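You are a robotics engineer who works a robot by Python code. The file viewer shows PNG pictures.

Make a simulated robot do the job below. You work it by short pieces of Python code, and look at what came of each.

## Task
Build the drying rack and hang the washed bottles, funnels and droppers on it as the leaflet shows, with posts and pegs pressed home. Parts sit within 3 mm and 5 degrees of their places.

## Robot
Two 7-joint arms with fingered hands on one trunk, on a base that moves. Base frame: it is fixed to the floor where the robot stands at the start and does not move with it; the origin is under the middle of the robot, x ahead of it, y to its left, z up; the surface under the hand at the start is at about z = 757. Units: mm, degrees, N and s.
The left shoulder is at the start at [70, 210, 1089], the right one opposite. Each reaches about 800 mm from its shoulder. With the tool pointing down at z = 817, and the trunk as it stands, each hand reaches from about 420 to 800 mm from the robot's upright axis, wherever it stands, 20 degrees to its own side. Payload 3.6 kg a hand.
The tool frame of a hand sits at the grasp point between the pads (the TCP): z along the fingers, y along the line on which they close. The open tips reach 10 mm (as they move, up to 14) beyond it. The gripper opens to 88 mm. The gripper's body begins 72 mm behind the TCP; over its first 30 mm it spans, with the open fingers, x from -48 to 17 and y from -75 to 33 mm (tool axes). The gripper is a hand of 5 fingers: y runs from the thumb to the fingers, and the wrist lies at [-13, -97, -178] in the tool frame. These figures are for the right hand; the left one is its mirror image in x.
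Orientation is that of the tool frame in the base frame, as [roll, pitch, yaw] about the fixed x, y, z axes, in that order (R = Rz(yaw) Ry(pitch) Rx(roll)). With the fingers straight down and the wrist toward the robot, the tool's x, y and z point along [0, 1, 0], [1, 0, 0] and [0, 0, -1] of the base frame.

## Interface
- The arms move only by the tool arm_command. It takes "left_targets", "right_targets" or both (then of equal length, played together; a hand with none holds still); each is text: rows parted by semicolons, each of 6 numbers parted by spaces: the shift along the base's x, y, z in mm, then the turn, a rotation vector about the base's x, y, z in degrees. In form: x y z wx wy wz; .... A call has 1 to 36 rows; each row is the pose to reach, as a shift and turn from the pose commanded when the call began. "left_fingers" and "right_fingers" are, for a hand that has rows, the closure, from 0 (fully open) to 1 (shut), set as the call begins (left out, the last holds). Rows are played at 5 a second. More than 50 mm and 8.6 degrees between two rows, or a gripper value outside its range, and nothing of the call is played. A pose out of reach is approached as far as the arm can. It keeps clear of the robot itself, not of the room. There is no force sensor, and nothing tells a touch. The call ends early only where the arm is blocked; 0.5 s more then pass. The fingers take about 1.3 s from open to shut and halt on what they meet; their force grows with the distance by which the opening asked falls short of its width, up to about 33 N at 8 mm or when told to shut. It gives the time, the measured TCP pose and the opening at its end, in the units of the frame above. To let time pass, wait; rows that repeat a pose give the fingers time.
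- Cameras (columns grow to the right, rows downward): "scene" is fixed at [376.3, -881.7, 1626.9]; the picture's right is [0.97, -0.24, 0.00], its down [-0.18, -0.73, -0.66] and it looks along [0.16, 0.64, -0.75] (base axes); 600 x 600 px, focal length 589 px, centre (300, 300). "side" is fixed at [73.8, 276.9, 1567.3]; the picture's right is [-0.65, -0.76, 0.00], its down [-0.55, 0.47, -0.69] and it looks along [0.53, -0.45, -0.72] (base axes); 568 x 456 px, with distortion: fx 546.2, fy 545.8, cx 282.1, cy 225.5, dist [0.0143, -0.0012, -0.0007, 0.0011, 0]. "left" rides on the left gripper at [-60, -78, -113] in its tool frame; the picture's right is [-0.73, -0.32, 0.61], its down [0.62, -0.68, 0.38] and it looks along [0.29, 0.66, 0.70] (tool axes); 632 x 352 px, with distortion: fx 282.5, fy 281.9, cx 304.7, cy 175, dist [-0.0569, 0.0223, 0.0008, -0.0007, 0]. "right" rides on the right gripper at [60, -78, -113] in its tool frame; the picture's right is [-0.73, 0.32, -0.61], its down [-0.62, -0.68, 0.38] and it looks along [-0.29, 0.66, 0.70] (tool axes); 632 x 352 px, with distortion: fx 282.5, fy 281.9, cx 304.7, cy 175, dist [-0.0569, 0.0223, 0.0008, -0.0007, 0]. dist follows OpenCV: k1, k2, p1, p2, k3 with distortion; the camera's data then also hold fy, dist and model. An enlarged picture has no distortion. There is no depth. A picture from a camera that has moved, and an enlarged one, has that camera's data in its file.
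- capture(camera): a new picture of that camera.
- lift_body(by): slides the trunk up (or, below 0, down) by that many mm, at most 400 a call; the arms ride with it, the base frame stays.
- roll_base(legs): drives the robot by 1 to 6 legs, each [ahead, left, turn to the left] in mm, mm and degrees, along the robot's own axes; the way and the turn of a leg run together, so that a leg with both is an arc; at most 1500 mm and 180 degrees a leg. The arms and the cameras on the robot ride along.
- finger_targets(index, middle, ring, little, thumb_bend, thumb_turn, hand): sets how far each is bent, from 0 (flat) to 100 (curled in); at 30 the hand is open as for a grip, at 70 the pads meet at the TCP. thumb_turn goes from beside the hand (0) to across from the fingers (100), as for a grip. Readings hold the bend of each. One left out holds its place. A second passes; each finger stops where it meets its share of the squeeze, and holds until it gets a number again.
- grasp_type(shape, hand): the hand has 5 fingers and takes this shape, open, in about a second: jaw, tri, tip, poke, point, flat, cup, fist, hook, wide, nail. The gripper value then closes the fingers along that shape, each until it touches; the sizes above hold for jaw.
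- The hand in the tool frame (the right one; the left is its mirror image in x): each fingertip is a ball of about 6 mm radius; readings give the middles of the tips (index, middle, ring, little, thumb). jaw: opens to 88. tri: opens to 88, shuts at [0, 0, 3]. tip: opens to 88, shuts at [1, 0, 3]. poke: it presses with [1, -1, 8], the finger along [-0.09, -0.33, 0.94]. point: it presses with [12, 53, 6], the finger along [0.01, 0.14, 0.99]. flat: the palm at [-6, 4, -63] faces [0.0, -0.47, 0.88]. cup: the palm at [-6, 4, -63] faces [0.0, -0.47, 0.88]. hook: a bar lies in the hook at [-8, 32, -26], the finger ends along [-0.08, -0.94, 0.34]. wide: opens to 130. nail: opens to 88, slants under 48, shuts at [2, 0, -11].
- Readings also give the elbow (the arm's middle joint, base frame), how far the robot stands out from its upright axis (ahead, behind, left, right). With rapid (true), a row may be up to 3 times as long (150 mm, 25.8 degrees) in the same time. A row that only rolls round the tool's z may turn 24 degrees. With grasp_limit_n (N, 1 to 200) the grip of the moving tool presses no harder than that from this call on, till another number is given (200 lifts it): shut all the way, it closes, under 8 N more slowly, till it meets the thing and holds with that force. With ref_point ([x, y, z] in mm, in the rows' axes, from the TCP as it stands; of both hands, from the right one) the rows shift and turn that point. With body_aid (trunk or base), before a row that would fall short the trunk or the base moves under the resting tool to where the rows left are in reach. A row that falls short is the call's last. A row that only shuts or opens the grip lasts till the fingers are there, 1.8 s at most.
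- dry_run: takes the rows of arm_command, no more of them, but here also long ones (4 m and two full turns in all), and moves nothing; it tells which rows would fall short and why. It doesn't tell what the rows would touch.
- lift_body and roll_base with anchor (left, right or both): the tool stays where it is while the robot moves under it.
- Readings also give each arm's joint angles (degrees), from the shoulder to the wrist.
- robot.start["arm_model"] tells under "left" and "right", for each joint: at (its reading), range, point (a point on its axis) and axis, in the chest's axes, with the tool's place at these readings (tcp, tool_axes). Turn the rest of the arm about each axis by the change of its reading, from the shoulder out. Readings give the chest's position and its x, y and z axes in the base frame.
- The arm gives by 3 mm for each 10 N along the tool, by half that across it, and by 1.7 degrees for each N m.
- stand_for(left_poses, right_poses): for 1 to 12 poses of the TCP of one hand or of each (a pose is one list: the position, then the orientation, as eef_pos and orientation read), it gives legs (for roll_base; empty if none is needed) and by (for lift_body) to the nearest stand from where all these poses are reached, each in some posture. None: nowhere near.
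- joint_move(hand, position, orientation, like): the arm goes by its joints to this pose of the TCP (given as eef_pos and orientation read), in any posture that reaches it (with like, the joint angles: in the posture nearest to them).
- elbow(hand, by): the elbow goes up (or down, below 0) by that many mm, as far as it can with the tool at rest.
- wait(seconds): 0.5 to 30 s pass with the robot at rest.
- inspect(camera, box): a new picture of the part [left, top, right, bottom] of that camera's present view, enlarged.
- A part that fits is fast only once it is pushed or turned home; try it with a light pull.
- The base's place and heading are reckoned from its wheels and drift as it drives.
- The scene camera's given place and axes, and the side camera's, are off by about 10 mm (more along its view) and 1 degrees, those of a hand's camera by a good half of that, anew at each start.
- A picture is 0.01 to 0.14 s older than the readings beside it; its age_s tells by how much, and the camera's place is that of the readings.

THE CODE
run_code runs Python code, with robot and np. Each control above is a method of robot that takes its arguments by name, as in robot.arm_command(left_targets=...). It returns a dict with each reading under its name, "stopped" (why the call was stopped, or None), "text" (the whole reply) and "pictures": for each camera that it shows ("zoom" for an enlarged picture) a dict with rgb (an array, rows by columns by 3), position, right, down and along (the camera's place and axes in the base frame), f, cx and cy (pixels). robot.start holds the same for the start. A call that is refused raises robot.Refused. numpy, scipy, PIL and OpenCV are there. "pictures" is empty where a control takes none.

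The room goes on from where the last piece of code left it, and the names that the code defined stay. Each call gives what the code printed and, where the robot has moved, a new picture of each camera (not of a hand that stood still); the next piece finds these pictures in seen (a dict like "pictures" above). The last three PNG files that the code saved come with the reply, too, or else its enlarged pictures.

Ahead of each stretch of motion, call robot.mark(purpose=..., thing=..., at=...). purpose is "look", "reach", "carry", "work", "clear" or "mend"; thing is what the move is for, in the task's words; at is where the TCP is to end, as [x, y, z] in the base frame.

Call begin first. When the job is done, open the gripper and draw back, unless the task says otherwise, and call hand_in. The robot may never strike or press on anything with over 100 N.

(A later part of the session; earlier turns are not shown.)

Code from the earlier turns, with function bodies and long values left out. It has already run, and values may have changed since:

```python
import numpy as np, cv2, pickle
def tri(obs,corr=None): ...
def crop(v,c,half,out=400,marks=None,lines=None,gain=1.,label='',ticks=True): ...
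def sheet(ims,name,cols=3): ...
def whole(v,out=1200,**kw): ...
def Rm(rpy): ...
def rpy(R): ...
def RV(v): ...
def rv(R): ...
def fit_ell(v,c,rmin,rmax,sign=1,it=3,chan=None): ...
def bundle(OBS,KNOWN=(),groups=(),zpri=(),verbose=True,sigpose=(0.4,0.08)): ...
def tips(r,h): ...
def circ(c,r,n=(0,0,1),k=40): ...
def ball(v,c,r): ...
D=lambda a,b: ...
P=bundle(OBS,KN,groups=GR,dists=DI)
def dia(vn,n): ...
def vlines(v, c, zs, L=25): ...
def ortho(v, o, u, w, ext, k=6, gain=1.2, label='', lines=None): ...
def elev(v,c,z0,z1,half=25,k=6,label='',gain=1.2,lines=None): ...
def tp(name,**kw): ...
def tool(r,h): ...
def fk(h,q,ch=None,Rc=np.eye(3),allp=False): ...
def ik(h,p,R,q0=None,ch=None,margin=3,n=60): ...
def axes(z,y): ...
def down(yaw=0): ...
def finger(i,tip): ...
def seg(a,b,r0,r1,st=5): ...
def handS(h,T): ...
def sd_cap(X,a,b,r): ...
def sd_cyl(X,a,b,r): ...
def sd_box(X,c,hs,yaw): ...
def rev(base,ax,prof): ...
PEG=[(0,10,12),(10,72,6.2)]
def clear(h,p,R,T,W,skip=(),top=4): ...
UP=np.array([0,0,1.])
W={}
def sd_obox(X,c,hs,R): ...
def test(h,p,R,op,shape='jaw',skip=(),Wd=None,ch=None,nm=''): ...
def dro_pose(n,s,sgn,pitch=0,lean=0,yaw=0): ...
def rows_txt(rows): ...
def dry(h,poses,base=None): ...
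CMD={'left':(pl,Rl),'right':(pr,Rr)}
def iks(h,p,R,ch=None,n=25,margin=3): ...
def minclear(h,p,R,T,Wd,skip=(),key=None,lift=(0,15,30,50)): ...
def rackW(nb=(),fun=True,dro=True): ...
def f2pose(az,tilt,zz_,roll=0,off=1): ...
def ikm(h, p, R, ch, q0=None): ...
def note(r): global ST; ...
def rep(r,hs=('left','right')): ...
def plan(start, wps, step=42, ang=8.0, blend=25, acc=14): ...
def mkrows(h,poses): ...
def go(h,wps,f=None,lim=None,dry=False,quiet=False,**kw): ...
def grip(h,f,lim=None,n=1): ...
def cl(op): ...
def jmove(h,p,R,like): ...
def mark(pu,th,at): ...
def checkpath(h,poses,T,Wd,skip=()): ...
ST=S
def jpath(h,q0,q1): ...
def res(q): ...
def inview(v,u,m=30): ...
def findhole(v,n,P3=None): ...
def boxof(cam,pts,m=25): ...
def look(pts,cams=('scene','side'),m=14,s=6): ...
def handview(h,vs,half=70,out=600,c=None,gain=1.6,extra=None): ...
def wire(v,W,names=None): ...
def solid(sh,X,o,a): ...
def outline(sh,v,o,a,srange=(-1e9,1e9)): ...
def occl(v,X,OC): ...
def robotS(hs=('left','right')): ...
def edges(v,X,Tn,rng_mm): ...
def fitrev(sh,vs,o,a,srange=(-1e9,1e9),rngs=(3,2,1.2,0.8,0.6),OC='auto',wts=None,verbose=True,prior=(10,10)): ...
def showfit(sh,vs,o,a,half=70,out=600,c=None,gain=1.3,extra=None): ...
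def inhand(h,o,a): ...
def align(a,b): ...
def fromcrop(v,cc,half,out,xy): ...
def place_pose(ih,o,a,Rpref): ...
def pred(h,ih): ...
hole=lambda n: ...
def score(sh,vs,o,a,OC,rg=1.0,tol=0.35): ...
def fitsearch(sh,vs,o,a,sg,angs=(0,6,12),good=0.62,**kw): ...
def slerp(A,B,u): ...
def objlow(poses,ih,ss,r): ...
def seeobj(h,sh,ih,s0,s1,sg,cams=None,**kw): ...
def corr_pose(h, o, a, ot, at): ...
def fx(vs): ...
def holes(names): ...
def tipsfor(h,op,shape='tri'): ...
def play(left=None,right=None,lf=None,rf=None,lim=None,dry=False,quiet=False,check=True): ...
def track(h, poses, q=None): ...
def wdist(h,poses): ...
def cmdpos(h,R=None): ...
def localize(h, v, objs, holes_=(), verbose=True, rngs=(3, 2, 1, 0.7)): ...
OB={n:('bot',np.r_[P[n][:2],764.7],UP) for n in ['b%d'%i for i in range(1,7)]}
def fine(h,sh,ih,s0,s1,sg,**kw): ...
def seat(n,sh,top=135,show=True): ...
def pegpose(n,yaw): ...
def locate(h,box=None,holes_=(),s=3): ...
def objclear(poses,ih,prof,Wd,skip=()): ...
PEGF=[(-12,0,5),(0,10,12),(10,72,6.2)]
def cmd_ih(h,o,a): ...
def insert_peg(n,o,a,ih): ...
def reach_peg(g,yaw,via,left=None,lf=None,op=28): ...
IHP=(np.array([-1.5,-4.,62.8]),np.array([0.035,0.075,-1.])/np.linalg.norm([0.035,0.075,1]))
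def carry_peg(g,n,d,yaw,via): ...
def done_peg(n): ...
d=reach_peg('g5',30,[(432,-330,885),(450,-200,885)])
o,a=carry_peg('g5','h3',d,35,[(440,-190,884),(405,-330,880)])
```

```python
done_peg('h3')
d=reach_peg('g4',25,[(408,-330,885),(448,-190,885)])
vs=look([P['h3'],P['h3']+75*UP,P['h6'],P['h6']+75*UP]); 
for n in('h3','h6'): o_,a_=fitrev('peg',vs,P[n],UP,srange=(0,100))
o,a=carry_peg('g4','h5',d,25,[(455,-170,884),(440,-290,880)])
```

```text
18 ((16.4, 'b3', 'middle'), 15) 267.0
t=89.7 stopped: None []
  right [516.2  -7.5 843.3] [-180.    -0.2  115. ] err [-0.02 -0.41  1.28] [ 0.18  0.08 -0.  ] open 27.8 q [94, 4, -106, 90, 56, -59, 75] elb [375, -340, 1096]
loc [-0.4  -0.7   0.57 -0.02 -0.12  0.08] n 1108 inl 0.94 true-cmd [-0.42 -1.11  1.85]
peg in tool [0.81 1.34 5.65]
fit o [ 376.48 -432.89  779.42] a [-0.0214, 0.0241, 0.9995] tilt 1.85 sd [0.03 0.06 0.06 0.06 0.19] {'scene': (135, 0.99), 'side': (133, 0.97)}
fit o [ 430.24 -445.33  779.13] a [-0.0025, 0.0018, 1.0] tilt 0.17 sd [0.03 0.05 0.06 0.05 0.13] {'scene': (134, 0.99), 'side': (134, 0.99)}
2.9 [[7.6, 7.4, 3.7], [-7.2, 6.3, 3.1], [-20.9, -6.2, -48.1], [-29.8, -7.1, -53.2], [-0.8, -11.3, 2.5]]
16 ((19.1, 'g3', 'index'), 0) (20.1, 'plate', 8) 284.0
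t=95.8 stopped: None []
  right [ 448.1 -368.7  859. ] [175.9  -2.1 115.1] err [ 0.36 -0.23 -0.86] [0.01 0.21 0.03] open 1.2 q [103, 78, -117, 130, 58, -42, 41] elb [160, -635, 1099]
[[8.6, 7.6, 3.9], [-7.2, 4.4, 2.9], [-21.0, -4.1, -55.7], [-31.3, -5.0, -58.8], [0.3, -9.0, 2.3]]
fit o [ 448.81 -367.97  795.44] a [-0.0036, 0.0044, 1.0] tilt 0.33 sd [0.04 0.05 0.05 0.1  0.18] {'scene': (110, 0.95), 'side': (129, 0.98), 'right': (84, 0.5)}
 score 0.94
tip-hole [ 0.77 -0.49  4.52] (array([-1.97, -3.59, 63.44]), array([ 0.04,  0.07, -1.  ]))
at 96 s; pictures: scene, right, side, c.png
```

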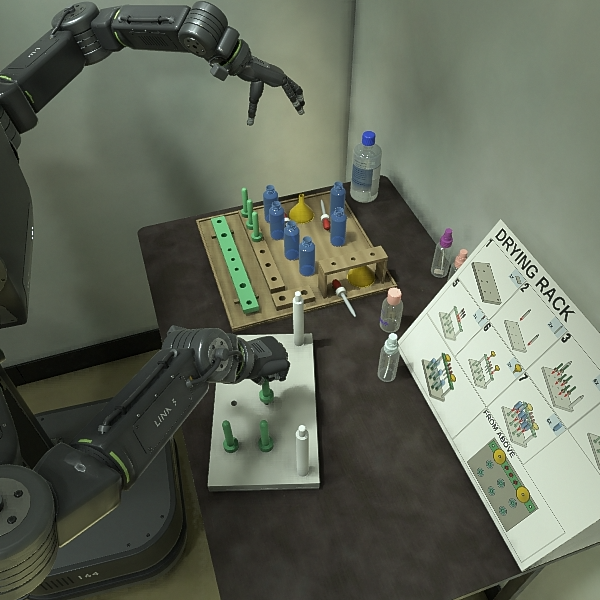

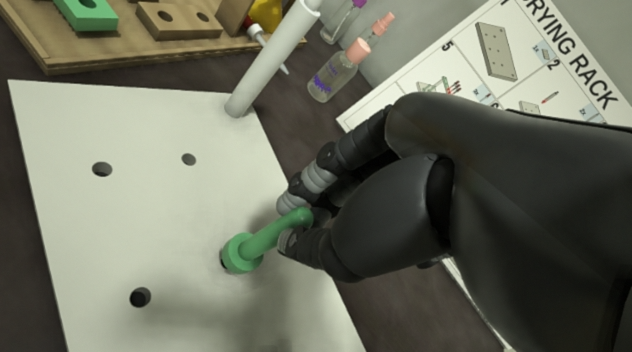

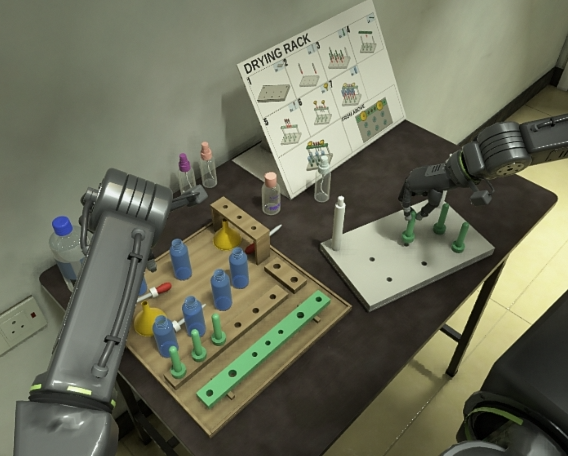

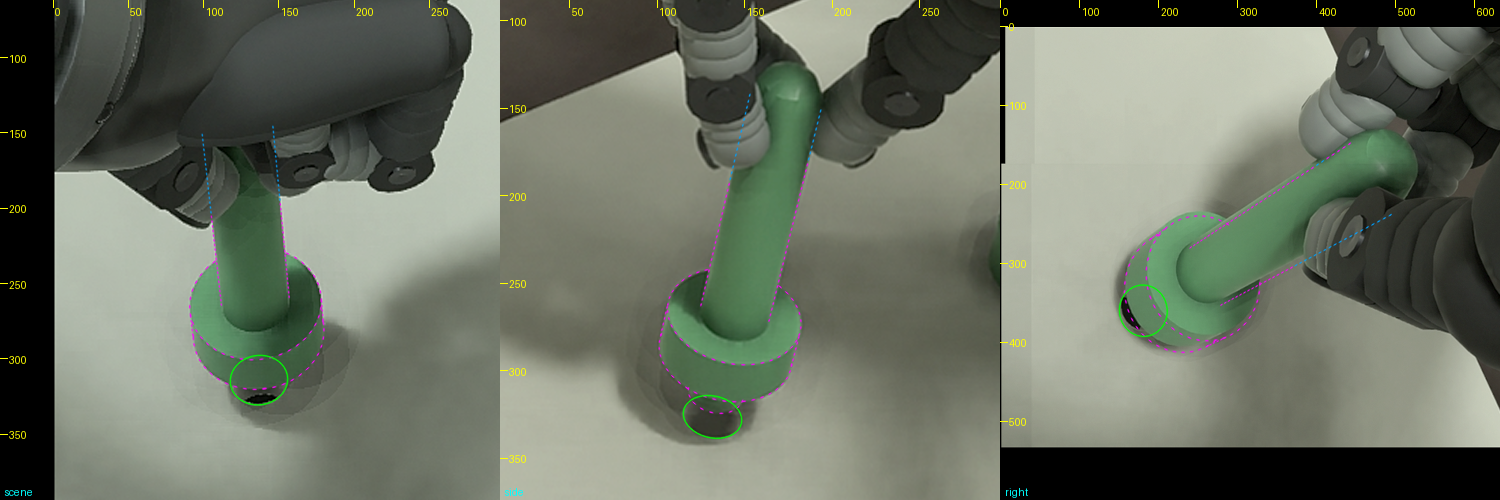

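```python
def insert_peg(n,o,a,ih,comp=(0.3,-1.4)):
    p1,R1=corr_pose('right',o,a,P[n]+[0,0,0.3],UP); h0=o[2]-P[n][2]
    mark('work','peg',p1)
    zs=[z for z in (18,15,13.5) if z<h0-1]+[12.8,10.5,7.5]
    r=play(right=[(p1+[0,0,z],R1) for z in zs],quiet=True)
    vs,o,a=fine('right','peg',ih,-5,75,59,srange=(0,100)); d=o-P[n]; lat=(d-a*d[2]/a[2])[:2]; print('entered?',d,'lateral at the rim',lat)
    sheet(showfit('peg',vs,o,a,25,400,c=o,extra=hole(n)),'a.png')
    if d[2]>10.5 or np.linalg.norm(lat)>1.0: print('NOT IN'); return False
    top=o+a*59; p2=CMD['right'][0]+np.r_[(P[n]-top)[:2],-(d[2]-0.3)]
    r=play(right=[(p2+np.r_[np.array(comp)*min(1,max(0,(1-z)/7)),z],R1) for z in (4.5,1.5,-1.5,-5,-7,-7)]); print(r['right_fingertips'])
    vs,o,a=seat(n,'peg',75,show=False); z0=o[2]
    r=play(right=[(p2+[0,0,z],R1) for z in (-2,1.5,3)]); print(r['right_fingertips'])
    vs,o,a=seat(n,'peg',75); print('rose by',round(o[2]-z0,2))
    return True
ok=insert_peg('h5',o,a,inhand('right',o,a))
# reach of the last three pegs
for g,yw in(('g3',15),('g2',30),('g1',45)):
    pg,Rg=pegpose(g,yw); print(g,dry('right',[(np.array([450,-200,885]),Rg),(pg+[0,0,40],Rg),(pg,Rg)])['text'].split('\n')[0])
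```

```text
fit o [ 448.2  -367.22  788.33] a [0.006, 0.0073, 1.0] tilt 0.54 sd [0.04 0.07 0.06 0.11 0.22] {'scene': (98, 0.95), 'side': (108, 0.93), 'right': (83, 0.35)}
 score 0.89
entered? [0.12 0.31 9.41] lateral at the rim [0.06 0.24]
t=98.7 stopped: None []
  right [ 448.1 -368.2  840.7] [175.4  -2.4 115. ] err [1.02 2.25 5.68] [ 0.24 -0.32 -0.09] open 3.3 q [101, 77, -120, 129, 53, -38, 44] elb [161, -636, 1096]
[[8.6, 7.6, 3.9], [-7.2, 4.4, 2.9], [-21.0, -4.1, -55.7], [-31.3, -5.0, -58.8], [1.0, -9.3, 1.5]]
fit o [ 448.04 -367.4   779.1 ] a [-0.0042, -0.0036, 1.0] tilt 0.32 sd [0.05 0.09 0.07 0.15 0.28] {'scene': (84, 0.9), 'side': (93, 0.88)}
 score 0.88
seat h5 [-0.05  0.13  0.18] in hand [-1.84 -4.66 61.4 ]
t=99.7 stopped: None []
  right [ 448.6 -368.9  843.8] [175.8  -2.4 115. ] err [ 1.82  0.15 -1.22] [ 0.07  0.04 -0.07] open 2.4 q [102, 77, -119, 129, 54, -39, 44] elb [161, -637, 1098]
[[8.6, 7.6, 3.9], [-7.2, 4.4, 2.9], [-21.0, -4.1, -55.7], [-31.3, -5.0, -58.8], [1.0, -9.3, 1.5]]
fit o [ 448.01 -367.34  779.16] a [-0.0069, -0.0058, 1.0] tilt 0.51 sd [0.05 0.09 0.07 0.12 0.25] {'scene': (87, 0.98), 'side': (98, 0.91)}
 score 0.91
seat h5 [-0.08  0.2   0.24] in hand [-1.04 -4.61 64.49]
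rose by 0.06
g3 every row is in reach
g2 every row is in reach
g1 every row is in reach
at 100 s; pictures: scene, right, side, a.png, b.png
```

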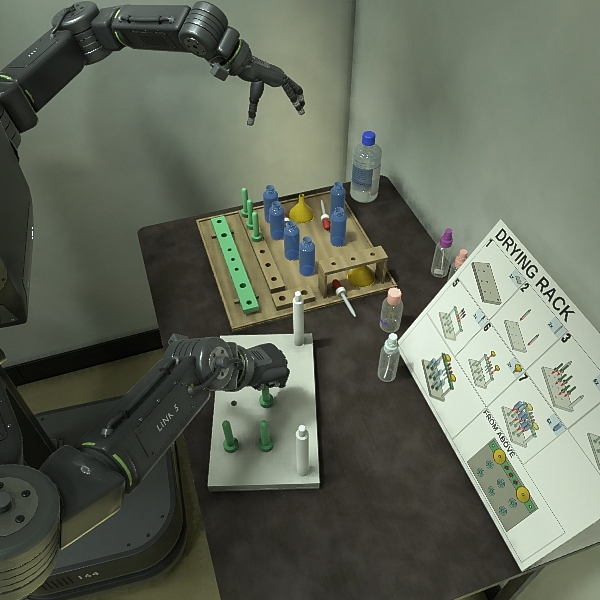

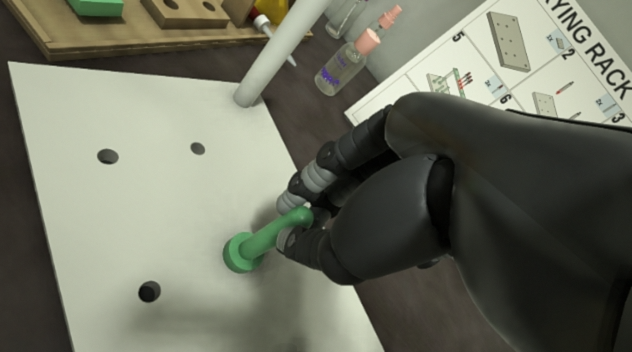

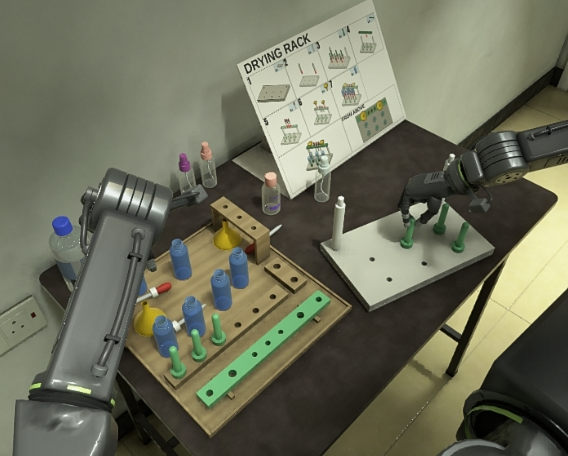

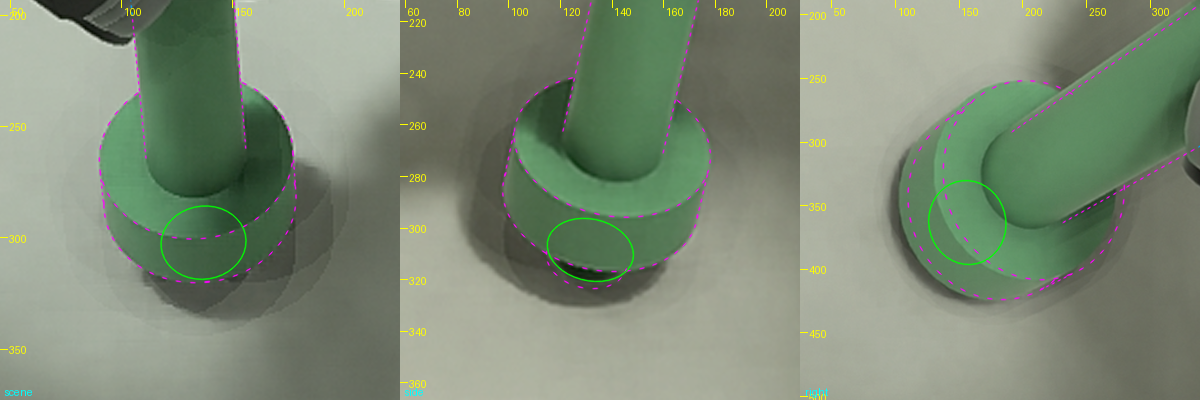

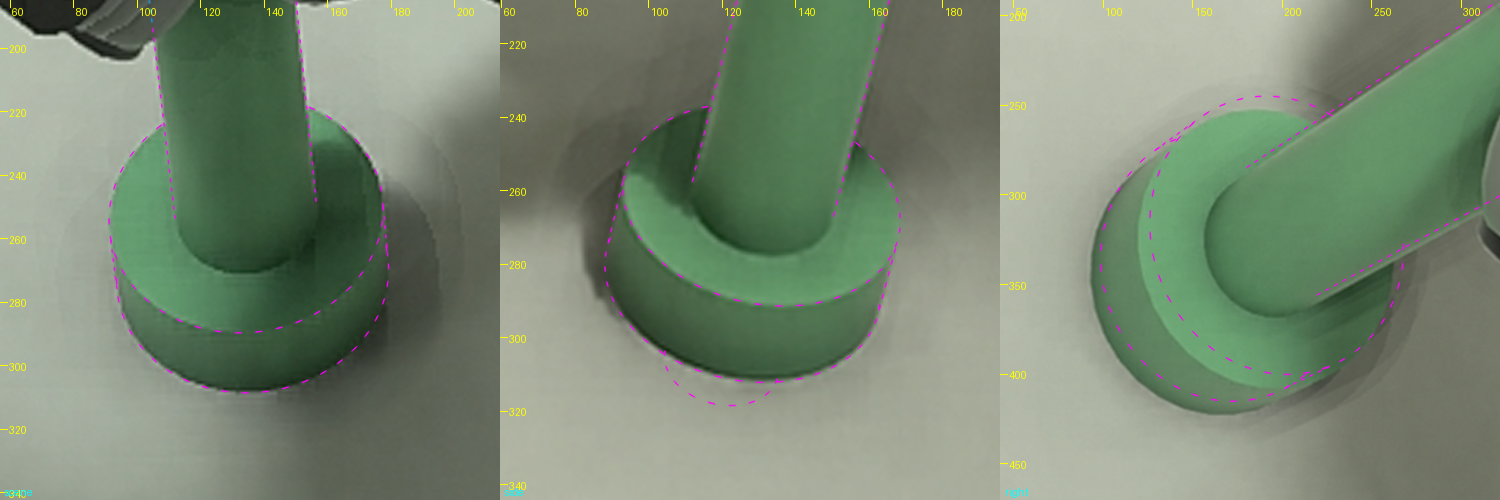

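```python
done_peg('h5')
CMD['left']=(cmdpos('left')[0],tool(ST,'left')[1])
pd1,Rd1=dro_pose('d1',17,1,-15,-10); pL=np.array([712,125,1035.]); print(rpy(Rd1),Rd1[:,2])
lp=plan(CMD['left'],[(pL,Rd1,20)])
def armS(h,p,R,T,q0=None):
    Sx,_=handS(h,T); q,e=ik(h,p,R,ST[h+'_joint angles'] if q0 is None else q0,np.array(ST['chest position'])); el=fk(h,q,np.array(ST['chest position']),allp=True)[2][3]
    return np.r_[np.c_[Sx[:,:3]@R.T+p,Sx[:,3]],seg(el,p+R@[13 if h=='left' else -13,-97,-178],58,45,25)],el
def gap(A,B): return round(float((np.linalg.norm(A[:,None,:3]-B[None,:,:3],axis=2)-A[:,None,3]-B[None,:,3]).min()),1)
A,el=armS('left',pL,Rd1,ST['left_fingertips']); print(el)
for g,yw in(('g3',10),('g2',25),('g1',35)):
    pg,Rg=pegpose(g,yw); print(g,gap(A,armS('right',pg+[0,0,45],Rg,tipsfor('right',24),[94,4,-106,90,56,-59,75])[0]),minclear('right',pg,Rg,tipsfor('right',22),W,[g]),dry('right',[(np.array([450,-200,885]),Rg),(pg+[0,0,40],Rg),(pg,Rg)])['text'].split('\n')[0])
d=reach_peg('g3',10,[(450,-220,885),(480,-60,885)],left=lp,op=22)
```

```text
[170.    15.    82.46] [ 0.14 -0.28 -0.95]
[ 316.56  261.73 1118.88]
g3 132.0 (6.6, 'b2', 'middle') every row is in reach
g2 114.1 (12.7, 'b1', 'middle') every row is in reach
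g1 87.7 (15.9, 'b1', 'middletip') every row is in reach
18 ((6.6, 'b2', 'middle'), 15) 290.0
t=104.7 stopped: None []
  left [ 713.7  124.4 1035.7] [170.   15.1  82.5] err [ 1.7 -0.6  0.7] [-0.1   0.01  0.04] open 87.7 q [93, 42, -77, 63, 86, -56, 19] elb [315, 262, 1114]
  right [514.6  36.  842.4] [-179.7   -0.   100. ] err [1.49 1.1  0.38] [-0.05  0.3   0.  ] open 22.5 q [86, -7, -100, 79, 51, -74, 85] elb [370, -282, 1072]
loc [ 0.94 -1.31  0.12 -0.04  0.03  0.03] n 889 inl 0.95 true-cmd [ 2.43 -0.21  0.49]
peg in tool [ 0.63 -1.83  4.3 ]
at 105 s; pictures: scene, right, left, side, 724_zoom.png, 725_zoom.png, 726_zoom.png
```

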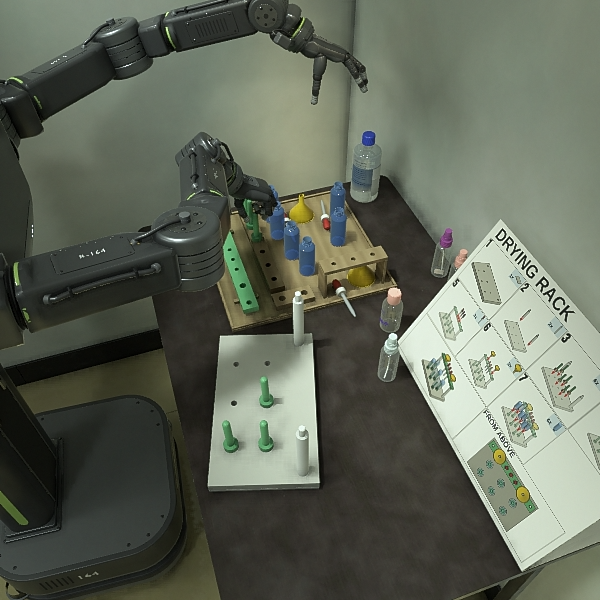

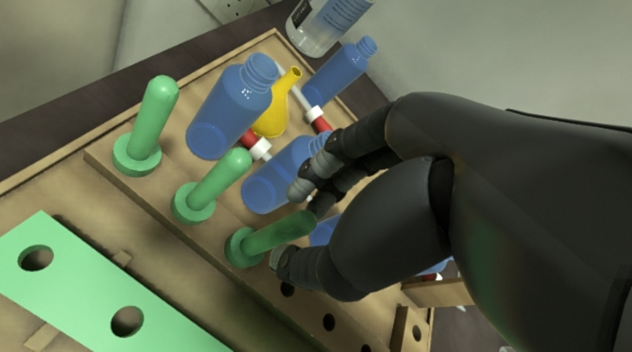

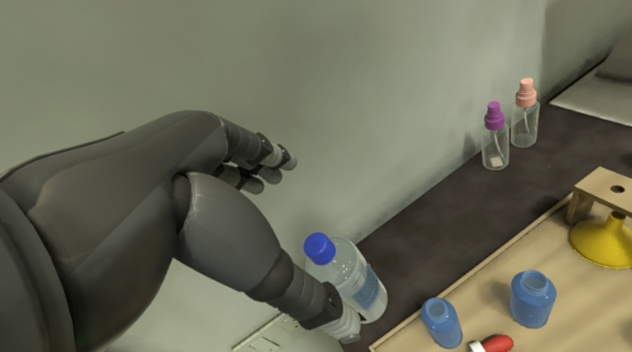

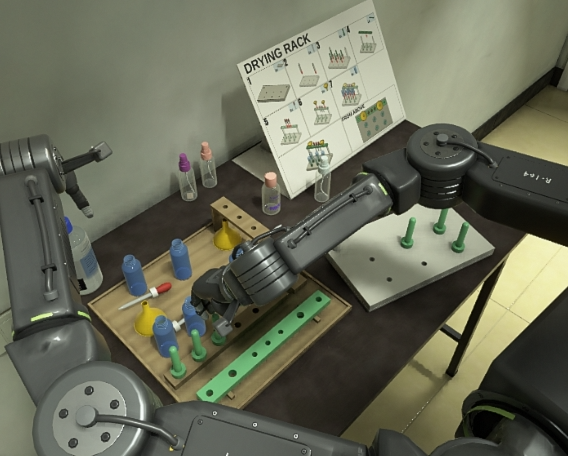

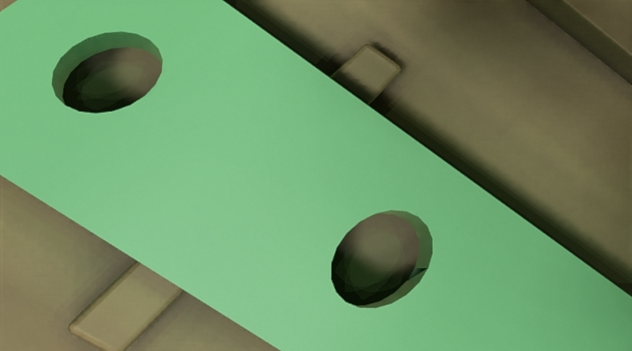

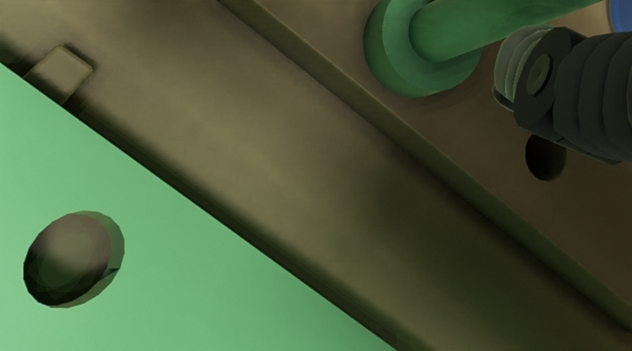

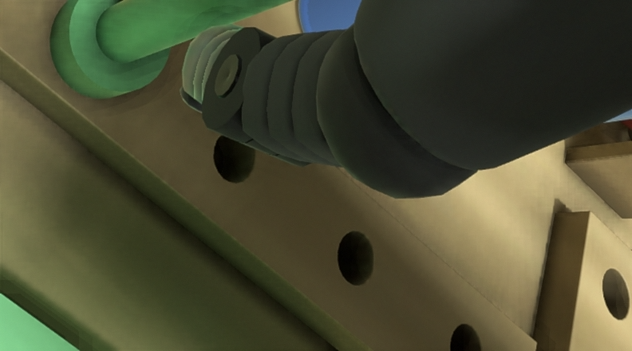

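```python
o,a=carry_peg('g3','h2',d,40,[(465,-110,884),(418,-270,880)])
if np.linalg.norm((o-12*a-P['h2'])[:2])<6 and o[2]-P['h2'][2]>13.5: ok=insert_peg('h2',o,a,inhand('right',o,a))
```

```text
6.4 [[7.4, 8.1, 2.7], [-7.3, 5.5, 2.8], [-20.9, -5.9, -51.6], [-30.5, -5.9, -56.2], [1.0, -10.1, 1.6]]
17 ((18.6, 'b2', 'middle'), 0) (19.8, 'plate', 9) 274.0
t=111.2 stopped: None []
  right [ 395.9 -357.5  859.4] [175.7  -2.  129.6] err [ 1.54 -1.31 -0.45] [ 0.01 -0.01 -0.48] open 3.7 q [94, 85, -110, 136, 68, -38, 18] elb [120, -647, 1092]
[[7.2, 7.6, 4.0], [-7.4, 5.2, 3.4], [-21.7, -3.6, -54.7], [-30.5, -4.8, -59.3], [1.0, -10.1, 1.6]]
fit o [ 393.64 -353.04  796.59] a [0.0242, -0.0621, 0.9978] tilt 3.82 sd [0.03 0.06 0.05 0.1  0.2 ] {'scene': (109, 0.99), 'side': (137, 0.93), 'right': (104, 0.7)}
 score 0.94
tip-hole [-1.1   2.91  5.7 ] (array([ 2.68, -3.62, 62.85]), array([-0.03,  0.05, -1.  ]))
fit o [ 394.43 -355.11  788.52] a [-0.0077, 0.0091, 0.9999] tilt 0.69 sd [0.04 0.07 0.06 0.11 0.23] {'scene': (91, 0.97), 'side': (114, 0.98), 'right': (94, 0.37)}
 score 0.95
entered? [-0.02  0.09  9.61] lateral at the rim [0.05 0.  ]
t=113.8 stopped: None []
  right [ 393.7 -355.4  839.1] [176.7   1.6 129.7] err [-0.72  1.07  5.24] [ 0.17 -0.17 -0.36] open 5.3 q [91, 83, -110, 136, 58, -39, 25] elb [132, -643, 1088]
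[[6.8, 7.6, 2.6], [-7.7, 4.7, 3.2], [-21.7, -3.6, -54.7], [-30.7, -3.8, -59.5], [0.0, -10.5, 2.6]]
fit o [ 394.49 -355.2   779.1 ] a [0.0026, -0.0052, 1.0] tilt 0.33 sd [0.04 0.08 0.07 0.11 0.26] {'scene': (82, 0.99), 'side': (98, 0.98)}
 score 0.93
seat h2 [ 0.04 -0.    0.19] in hand [ 1.33 -2.72 59.93]
t=115.0 stopped: None []
  right [ 395.8 -356.   841.3] [177.    1.4 129.6] err [ 1.68 -0.93 -2.56] [ 0.13  0.19 -0.47] open 4.5 q [91, 83, -110, 137, 59, -39, 24] elb [132, -643, 1087]
[[8.0, 7.8, 3.2], [-7.0, 4.3, 3.4], [-21.7, -3.6, -54.7], [-30.7, -3.8, -59.5], [0.0, -10.5, 2.6]]
fit o [ 394.5  -355.2   779.15] a [0.0018, -0.0058, 1.0] tilt 0.35 sd [0.05 0.09 0.07 0.13 0.28] {'scene': (80, 0.99), 'side': (102, 0.97)}
 score 0.92
seat h2 [0.05 0.   0.24] in hand [ 2.96 -3.74 61.98]
rose by 0.05
at 115 s; pictures: scene, right, side, c.png, a.png, b.png
```

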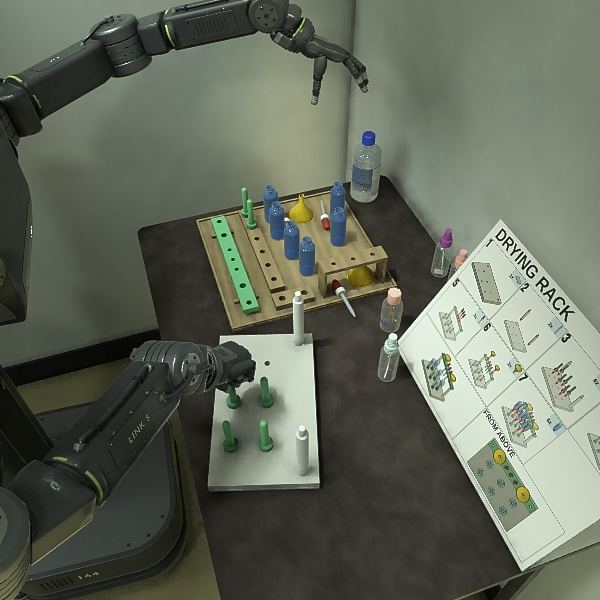

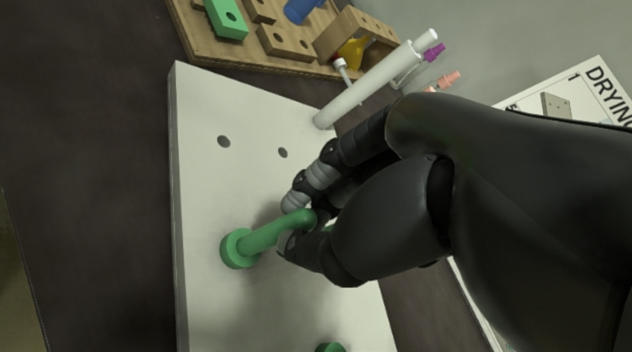

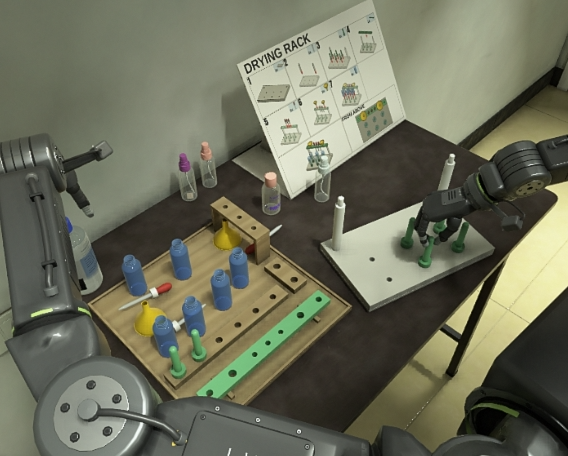

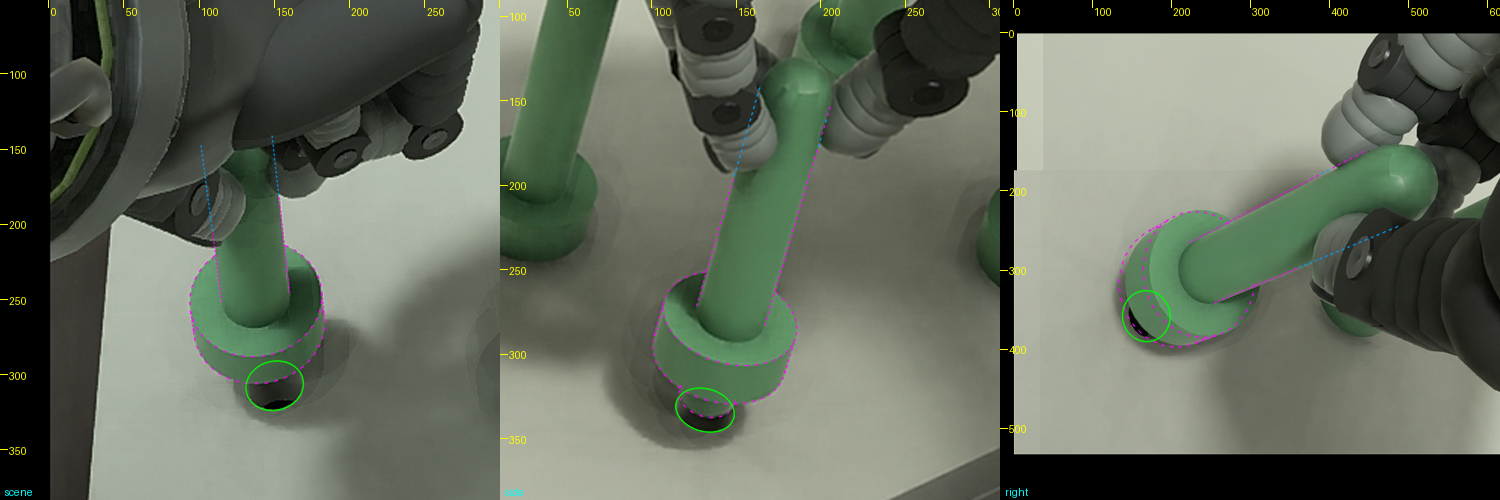

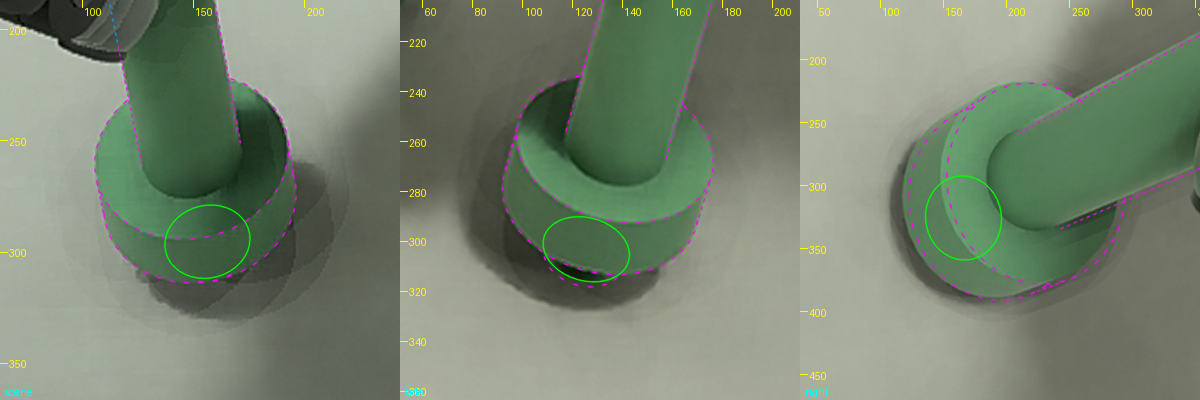

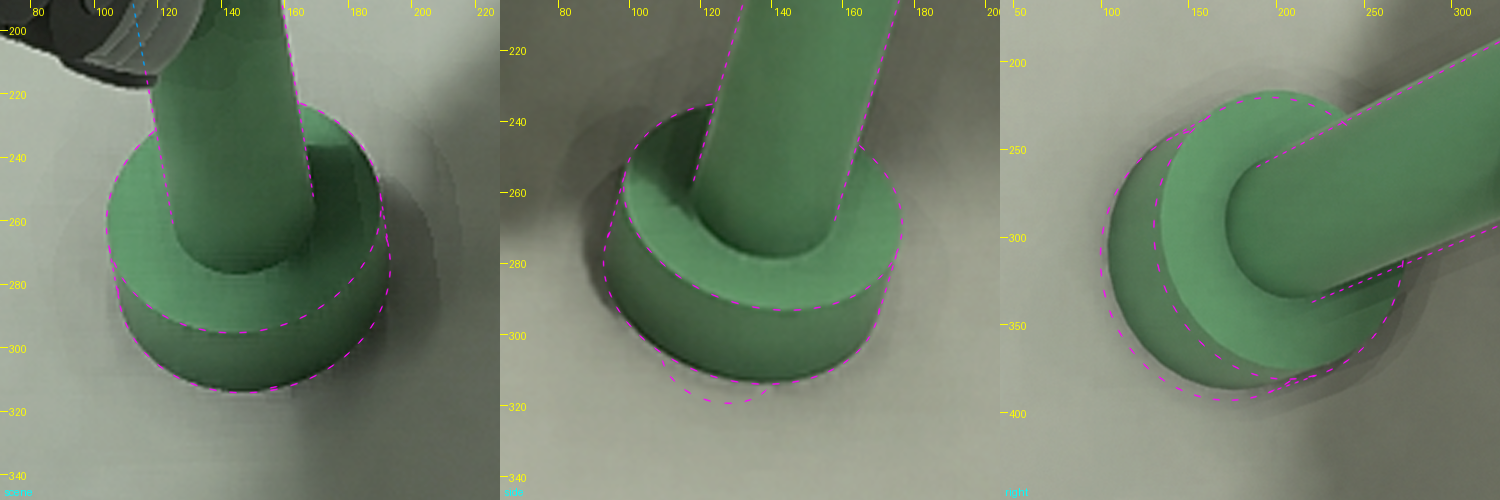

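```python
done_peg('h2')
d=reach_peg('g2',25,[(425,-240,885),(478,-40,885)],op=24)
assert np.abs(d[:2]).max()<3.5
o,a=carry_peg('g2','h4',d,20,[(470,-60,884),(450,-220,882)])
if np.linalg.norm((o-12*a-P['h4'])[:2])<6 and o[2]-P['h4'][2]>13.5: ok=insert_peg('h4',o,a,inhand('right',o,a))
```

```text
18 ((12.0, 'b1', 'middle'), 15) 264.0
t=121.2 stopped: None []
  right [511.   77.  844.1] [-179.8   -0.2  114.8] err [0.84 0.35 2.07] [ 0.1   0.27 -0.2 ] open 22.8 q [82, -10, -95, 73, 50, -67, 67] elb [363, -261, 1052]
loc [ 0.36 -0.83  0.92 -0.2  -0.   -0.1 ] n 503 inl 0.93 true-cmd [ 1.19 -0.47  3.  ]
peg in tool [ 0.93 -0.35  6.8 ]
5.1 [[7.5, 8.8, 3.6], [-6.8, 7.1, 3.3], [-20.5, -6.6, -48.8], [-31.0, -7.2, -55.3], [-0.3, -10.4, 1.7]]
16 ((18.3, 'g1', 'index'), 0) (20.9, 'plate', 8) 295.0
t=127.5 stopped: None []
  right [ 465.6 -288.6  858.7] [175.9  -2.  109.8] err [ 0.07  1.8  -1.16] [-0.06  0.18 -0.27] open 6.6 q [94, 61, -109, 130, 43, -53, 68] elb [241, -601, 1102]
[[8.2, 8.4, 2.7], [-8.4, 6.4, 2.8], [-21.4, -2.0, -55.1], [-31.7, -5.2, -59.3], [-0.2, -9.0, 2.2]]
fit o [ 465.76 -289.43  796.7 ] a [0.0009, 0.0101, 0.9999] tilt 0.58 sd [0.04 0.05 0.05 0.1  0.18] {'scene': (119, 0.96), 'side': (127, 0.91), 'right': (98, 0.52)}
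 score 0.95
tip-hole [-0.21 -0.04  5.78] (array([-2.99, -4.56, 61.77]), array([ 0.04,  0.08, -1.  ]))
fit o [ 466.18 -289.64  788.47] a [0.0122, -0.01, 0.9999] tilt 0.90 sd [0.04 0.07 0.06 0.12 0.21] {'scene': (99, 0.99), 'side': (109, 0.95), 'right': (101, 0.78)}
 score 0.94
entered? [ 0.22 -0.14  9.55] lateral at the rim [ 0.1  -0.04]
t=130.2 stopped: None []
  right [ 465.2 -291.   839. ] [175.3  -2.3 109.9] err [0.15 0.78 5.37] [-0.16 -0.23 -0.19] open 7.1 q [90, 61, -110, 129, 39, -51, 69] elb [239, -596, 1092]
[[7.7, 7.4, 2.8], [-7.6, 6.8, 0.9], [-21.4, -2.0, -55.1], [-31.7, -5.2, -59.3], [-0.5, -9.3, 2.3]]
fit o [ 466.03 -289.61  779.28] a [0.0025, -0.007, 1.0] tilt 0.42 sd [0.05 0.08 0.07 0.13 0.23] {'scene': (83, 0.99), 'side': (91, 0.97)}
 score 0.92
seat h4 [ 0.08 -0.11  0.35] in hand [-1.38 -3.64 59.62]
t=131.2 stopped: None []
  right [ 464.8 -289.1  842.1] [175.7  -2.4 109.8] err [ 0.05  1.28 -1.53] [-0.2   0.18 -0.27] open 4.6 q [90, 61, -109, 129, 40, -51, 69] elb [238, -598, 1093]
[[7.3, 8.3, 3.9], [-8.1, 5.9, 2.5], [-21.4, -2.0, -55.1], [-31.7, -5.2, -59.3], [-0.5, -9.3, 2.3]]
fit o [ 466.01 -289.55  779.24] a [-0.0013, -0.0015, 1.0] tilt 0.12 sd [0.05 0.08 0.07 0.12 0.22] {'scene': (88, 1.0), 'side': (94, 0.97)}
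 score 0.93
seat h4 [ 0.05 -0.04  0.31] in hand [-3.46 -3.72 62.67]
rose by -0.04
at 131 s; pictures: scene, right, side, c.png, a.png, b.png
```

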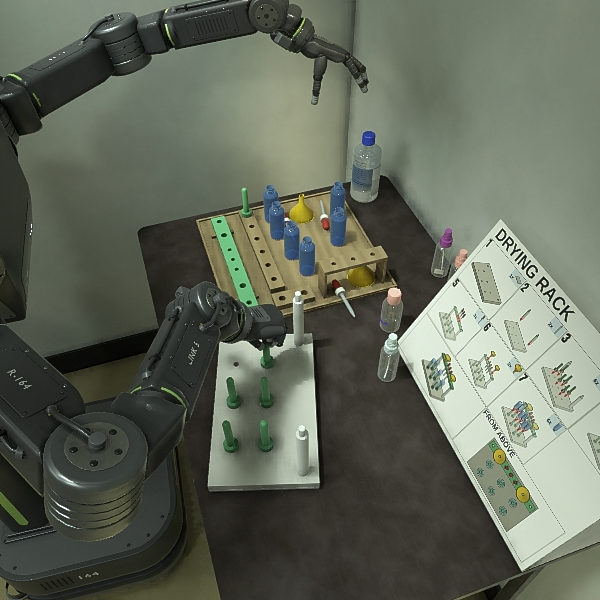

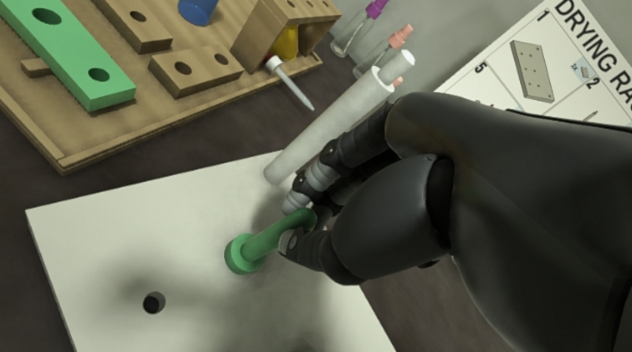

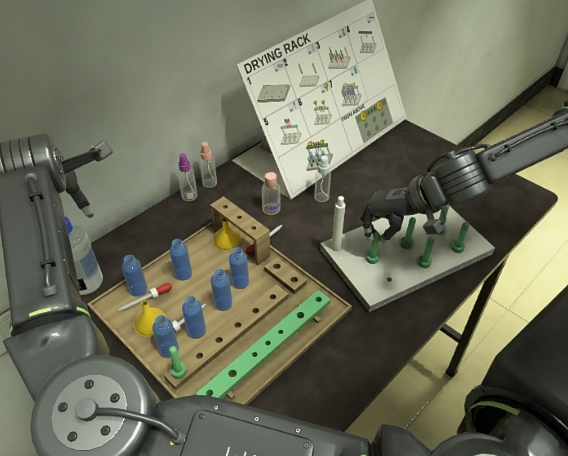

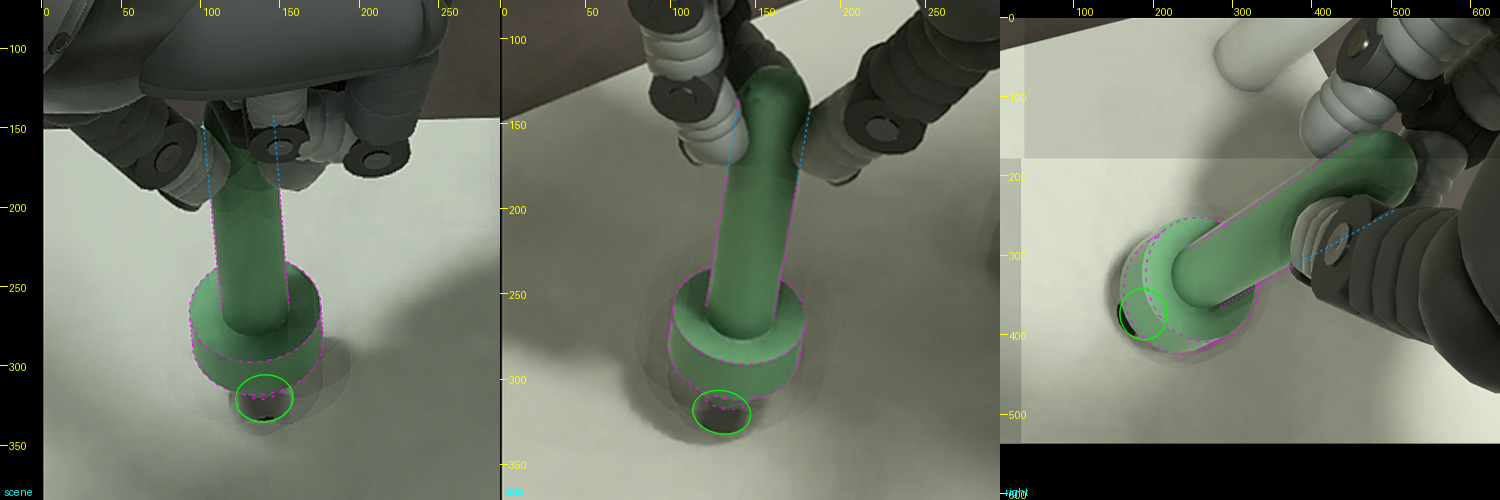

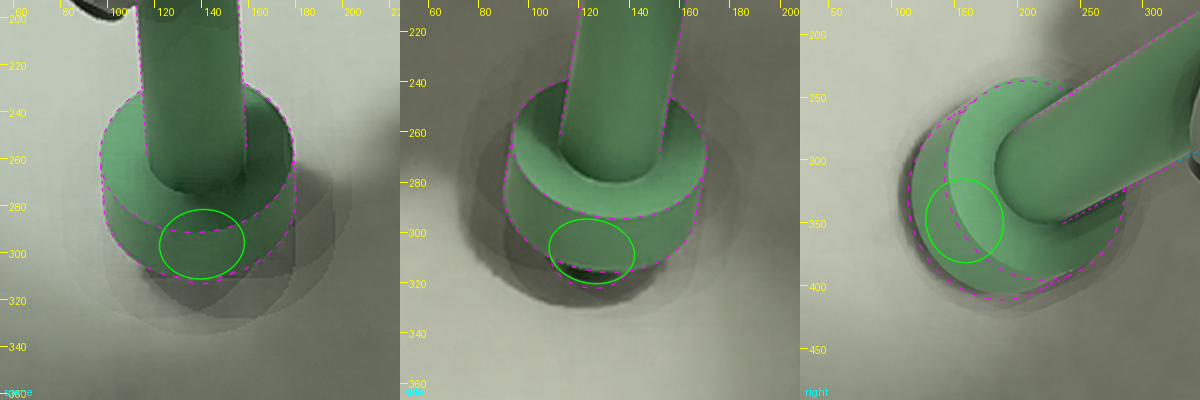

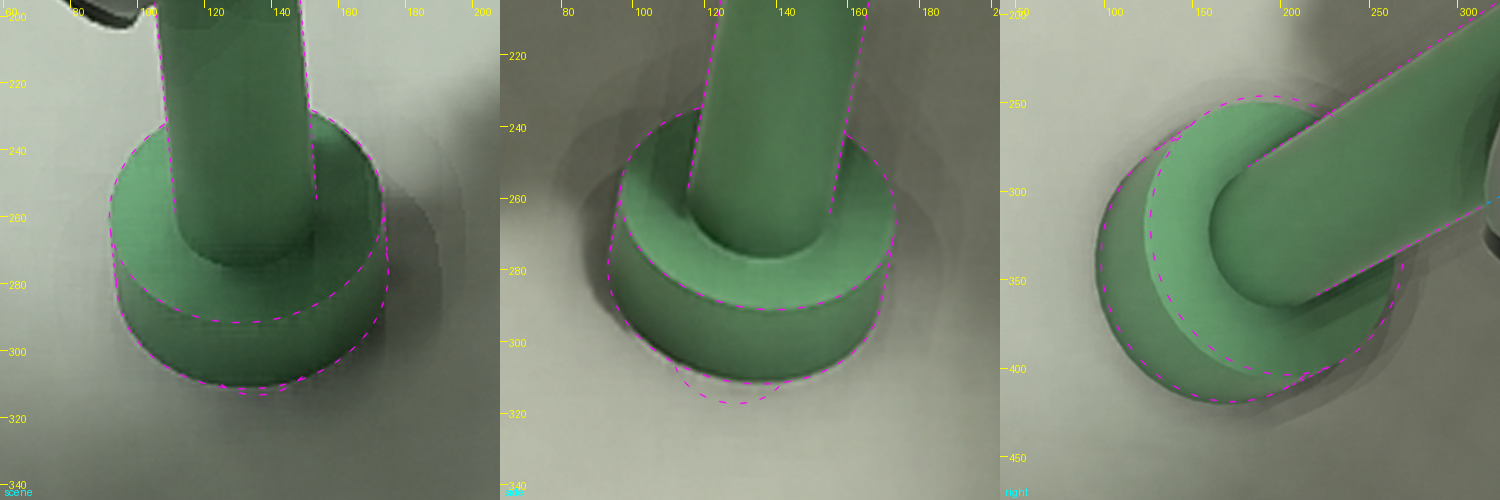

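```python
done_peg('h4')
OB['g1']=('peg',OB['g1'][1]-[0,0,1.5],OB['g1'][2])   # the hand ends about 2 mm high out here
d=reach_peg('g1',40,[(450,-220,885),(478,0,885)],op=24)
assert np.abs(d[:2]).max()<3.5
o,a=carry_peg('g1','h1',d,30,[(472,0,884),(428,-190,882)])
if np.linalg.norm((o-12*a-P['h1'])[:2])<6 and o[2]-P['h1'][2]>13.5: ok=insert_peg('h1',o,a,inhand('right',o,a))
```

```text
18 ((14.9, 'h4', 'thumbtip'), 0) 300.0
t=137.2 stopped: None []
  right [506.8 118.9 839. ] [-179.7   -0.2  129.7] err [-0.34  0.44 -1.52] [-0.04  0.36 -0.3 ] open 23.0 q [80, -16, -93, 62, 55, -58, 47] elb [351, -233, 1047]
loc [ 0.64  1.25 -0.33 -0.1   0.   -0.  ] n 275 inl 0.89 true-cmd [ 0.3   1.69 -1.85]
peg in tool [-1.11 -0.8   1.95]
3.2 [[7.6, 7.0, 3.6], [-7.4, 7.8, 3.7], [-21.1, -6.1, -49.5], [-29.6, -6.8, -55.3], [0.1, -10.4, 3.3]]
17 ((21.7, 'b1', 'middletip'), 0) (20.3, 'plate', 9) 262.0
t=143.6 stopped: None []
  right [ 411.4 -278.8  859.2] [175.9  -2.  119.8] err [-0.66 -0.63 -0.66] [-0.09  0.16 -0.27] open 2.3 q [80, 68, -95, 139, 45, -54, 55] elb [213, -617, 1070]
[[7.6, 7.0, 3.6], [-7.4, 7.8, 3.7], [-21.0, -4.0, -55.1], [-31.4, -5.6, -59.1], [-1.2, -10.3, 2.7]]
fit o [ 412.51 -273.99  799.42] a [-0.0088, -0.0833, 0.9965] tilt 4.81 sd [0.04 0.06 0.05 0.11 0.21] {'scene': (112, 1.0), 'side': (127, 0.9), 'right': (65, 0.77)}
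 score 0.88
tip-hole [0.29 4.23 8.54] (array([ 1.53, -0.94, 59.96]), array([-0.03,  0.02, -1.  ]))
fit o [ 412.56 -277.03  787.67] a [0.0134, 0.017, 0.9998] tilt 1.24 sd [0.04 0.07 0.06 0.1  0.2 ] {'scene': (95, 0.99), 'side': (103, 0.96), 'right': (92, 0.52)}
 score 0.93
entered? [0.24 0.18 8.75] lateral at the rim [0.12 0.03]
t=146.8 stopped: None []
  right [ 412.3 -278.   838.3] [178.4   1.7 120. ] err [0.62 0.98 6.39] [ 0.23 -0.03 -0.07] open 3.4 q [78, 64, -96, 138, 41, -58, 56] elb [224, -605, 1061]
[[8.5, 7.4, 4.2], [-6.7, 5.2, 2.9], [-21.0, -4.0, -55.1], [-31.4, -5.6, -59.1], [-0.1, -9.2, 1.6]]
fit o [ 412.34 -277.24  779.09] a [-0.0011, -0.0013, 1.0] tilt 0.09 sd [0.05 0.08 0.07 0.15 0.27] {'scene': (81, 0.99), 'side': (93, 0.94)}
 score 0.91
seat h1 [ 0.01 -0.02  0.17] in hand [ 2.4  -1.24 59.15]
t=148.0 stopped: None []
  right [ 412.4 -277.9  841.1] [178.7   1.6 120. ] err [ 1.02 -0.32 -0.81] [ 0.17  0.28 -0.08] open 2.1 q [78, 64, -96, 138, 42, -59, 56] elb [226, -605, 1064]
[[8.1, 7.4, 4.4], [-7.6, 5.9, 2.7], [-21.0, -4.0, -55.1], [-31.4, -5.6, -59.1], [0.9, -8.8, 2.7]]
fit o [ 412.37 -277.28  779.13] a [-0.0023, 0.0009, 1.0] tilt 0.14 sd [0.04 0.08 0.07 0.13 0.25] {'scene': (86, 0.99), 'side': (89, 0.93)}
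 score 0.91
seat h1 [ 0.05 -0.07  0.21] in hand [ 2.28 -1.12 61.92]
rose by 0.04
at 148 s; pictures: scene, right, side, c.png, a.png, b.png
```

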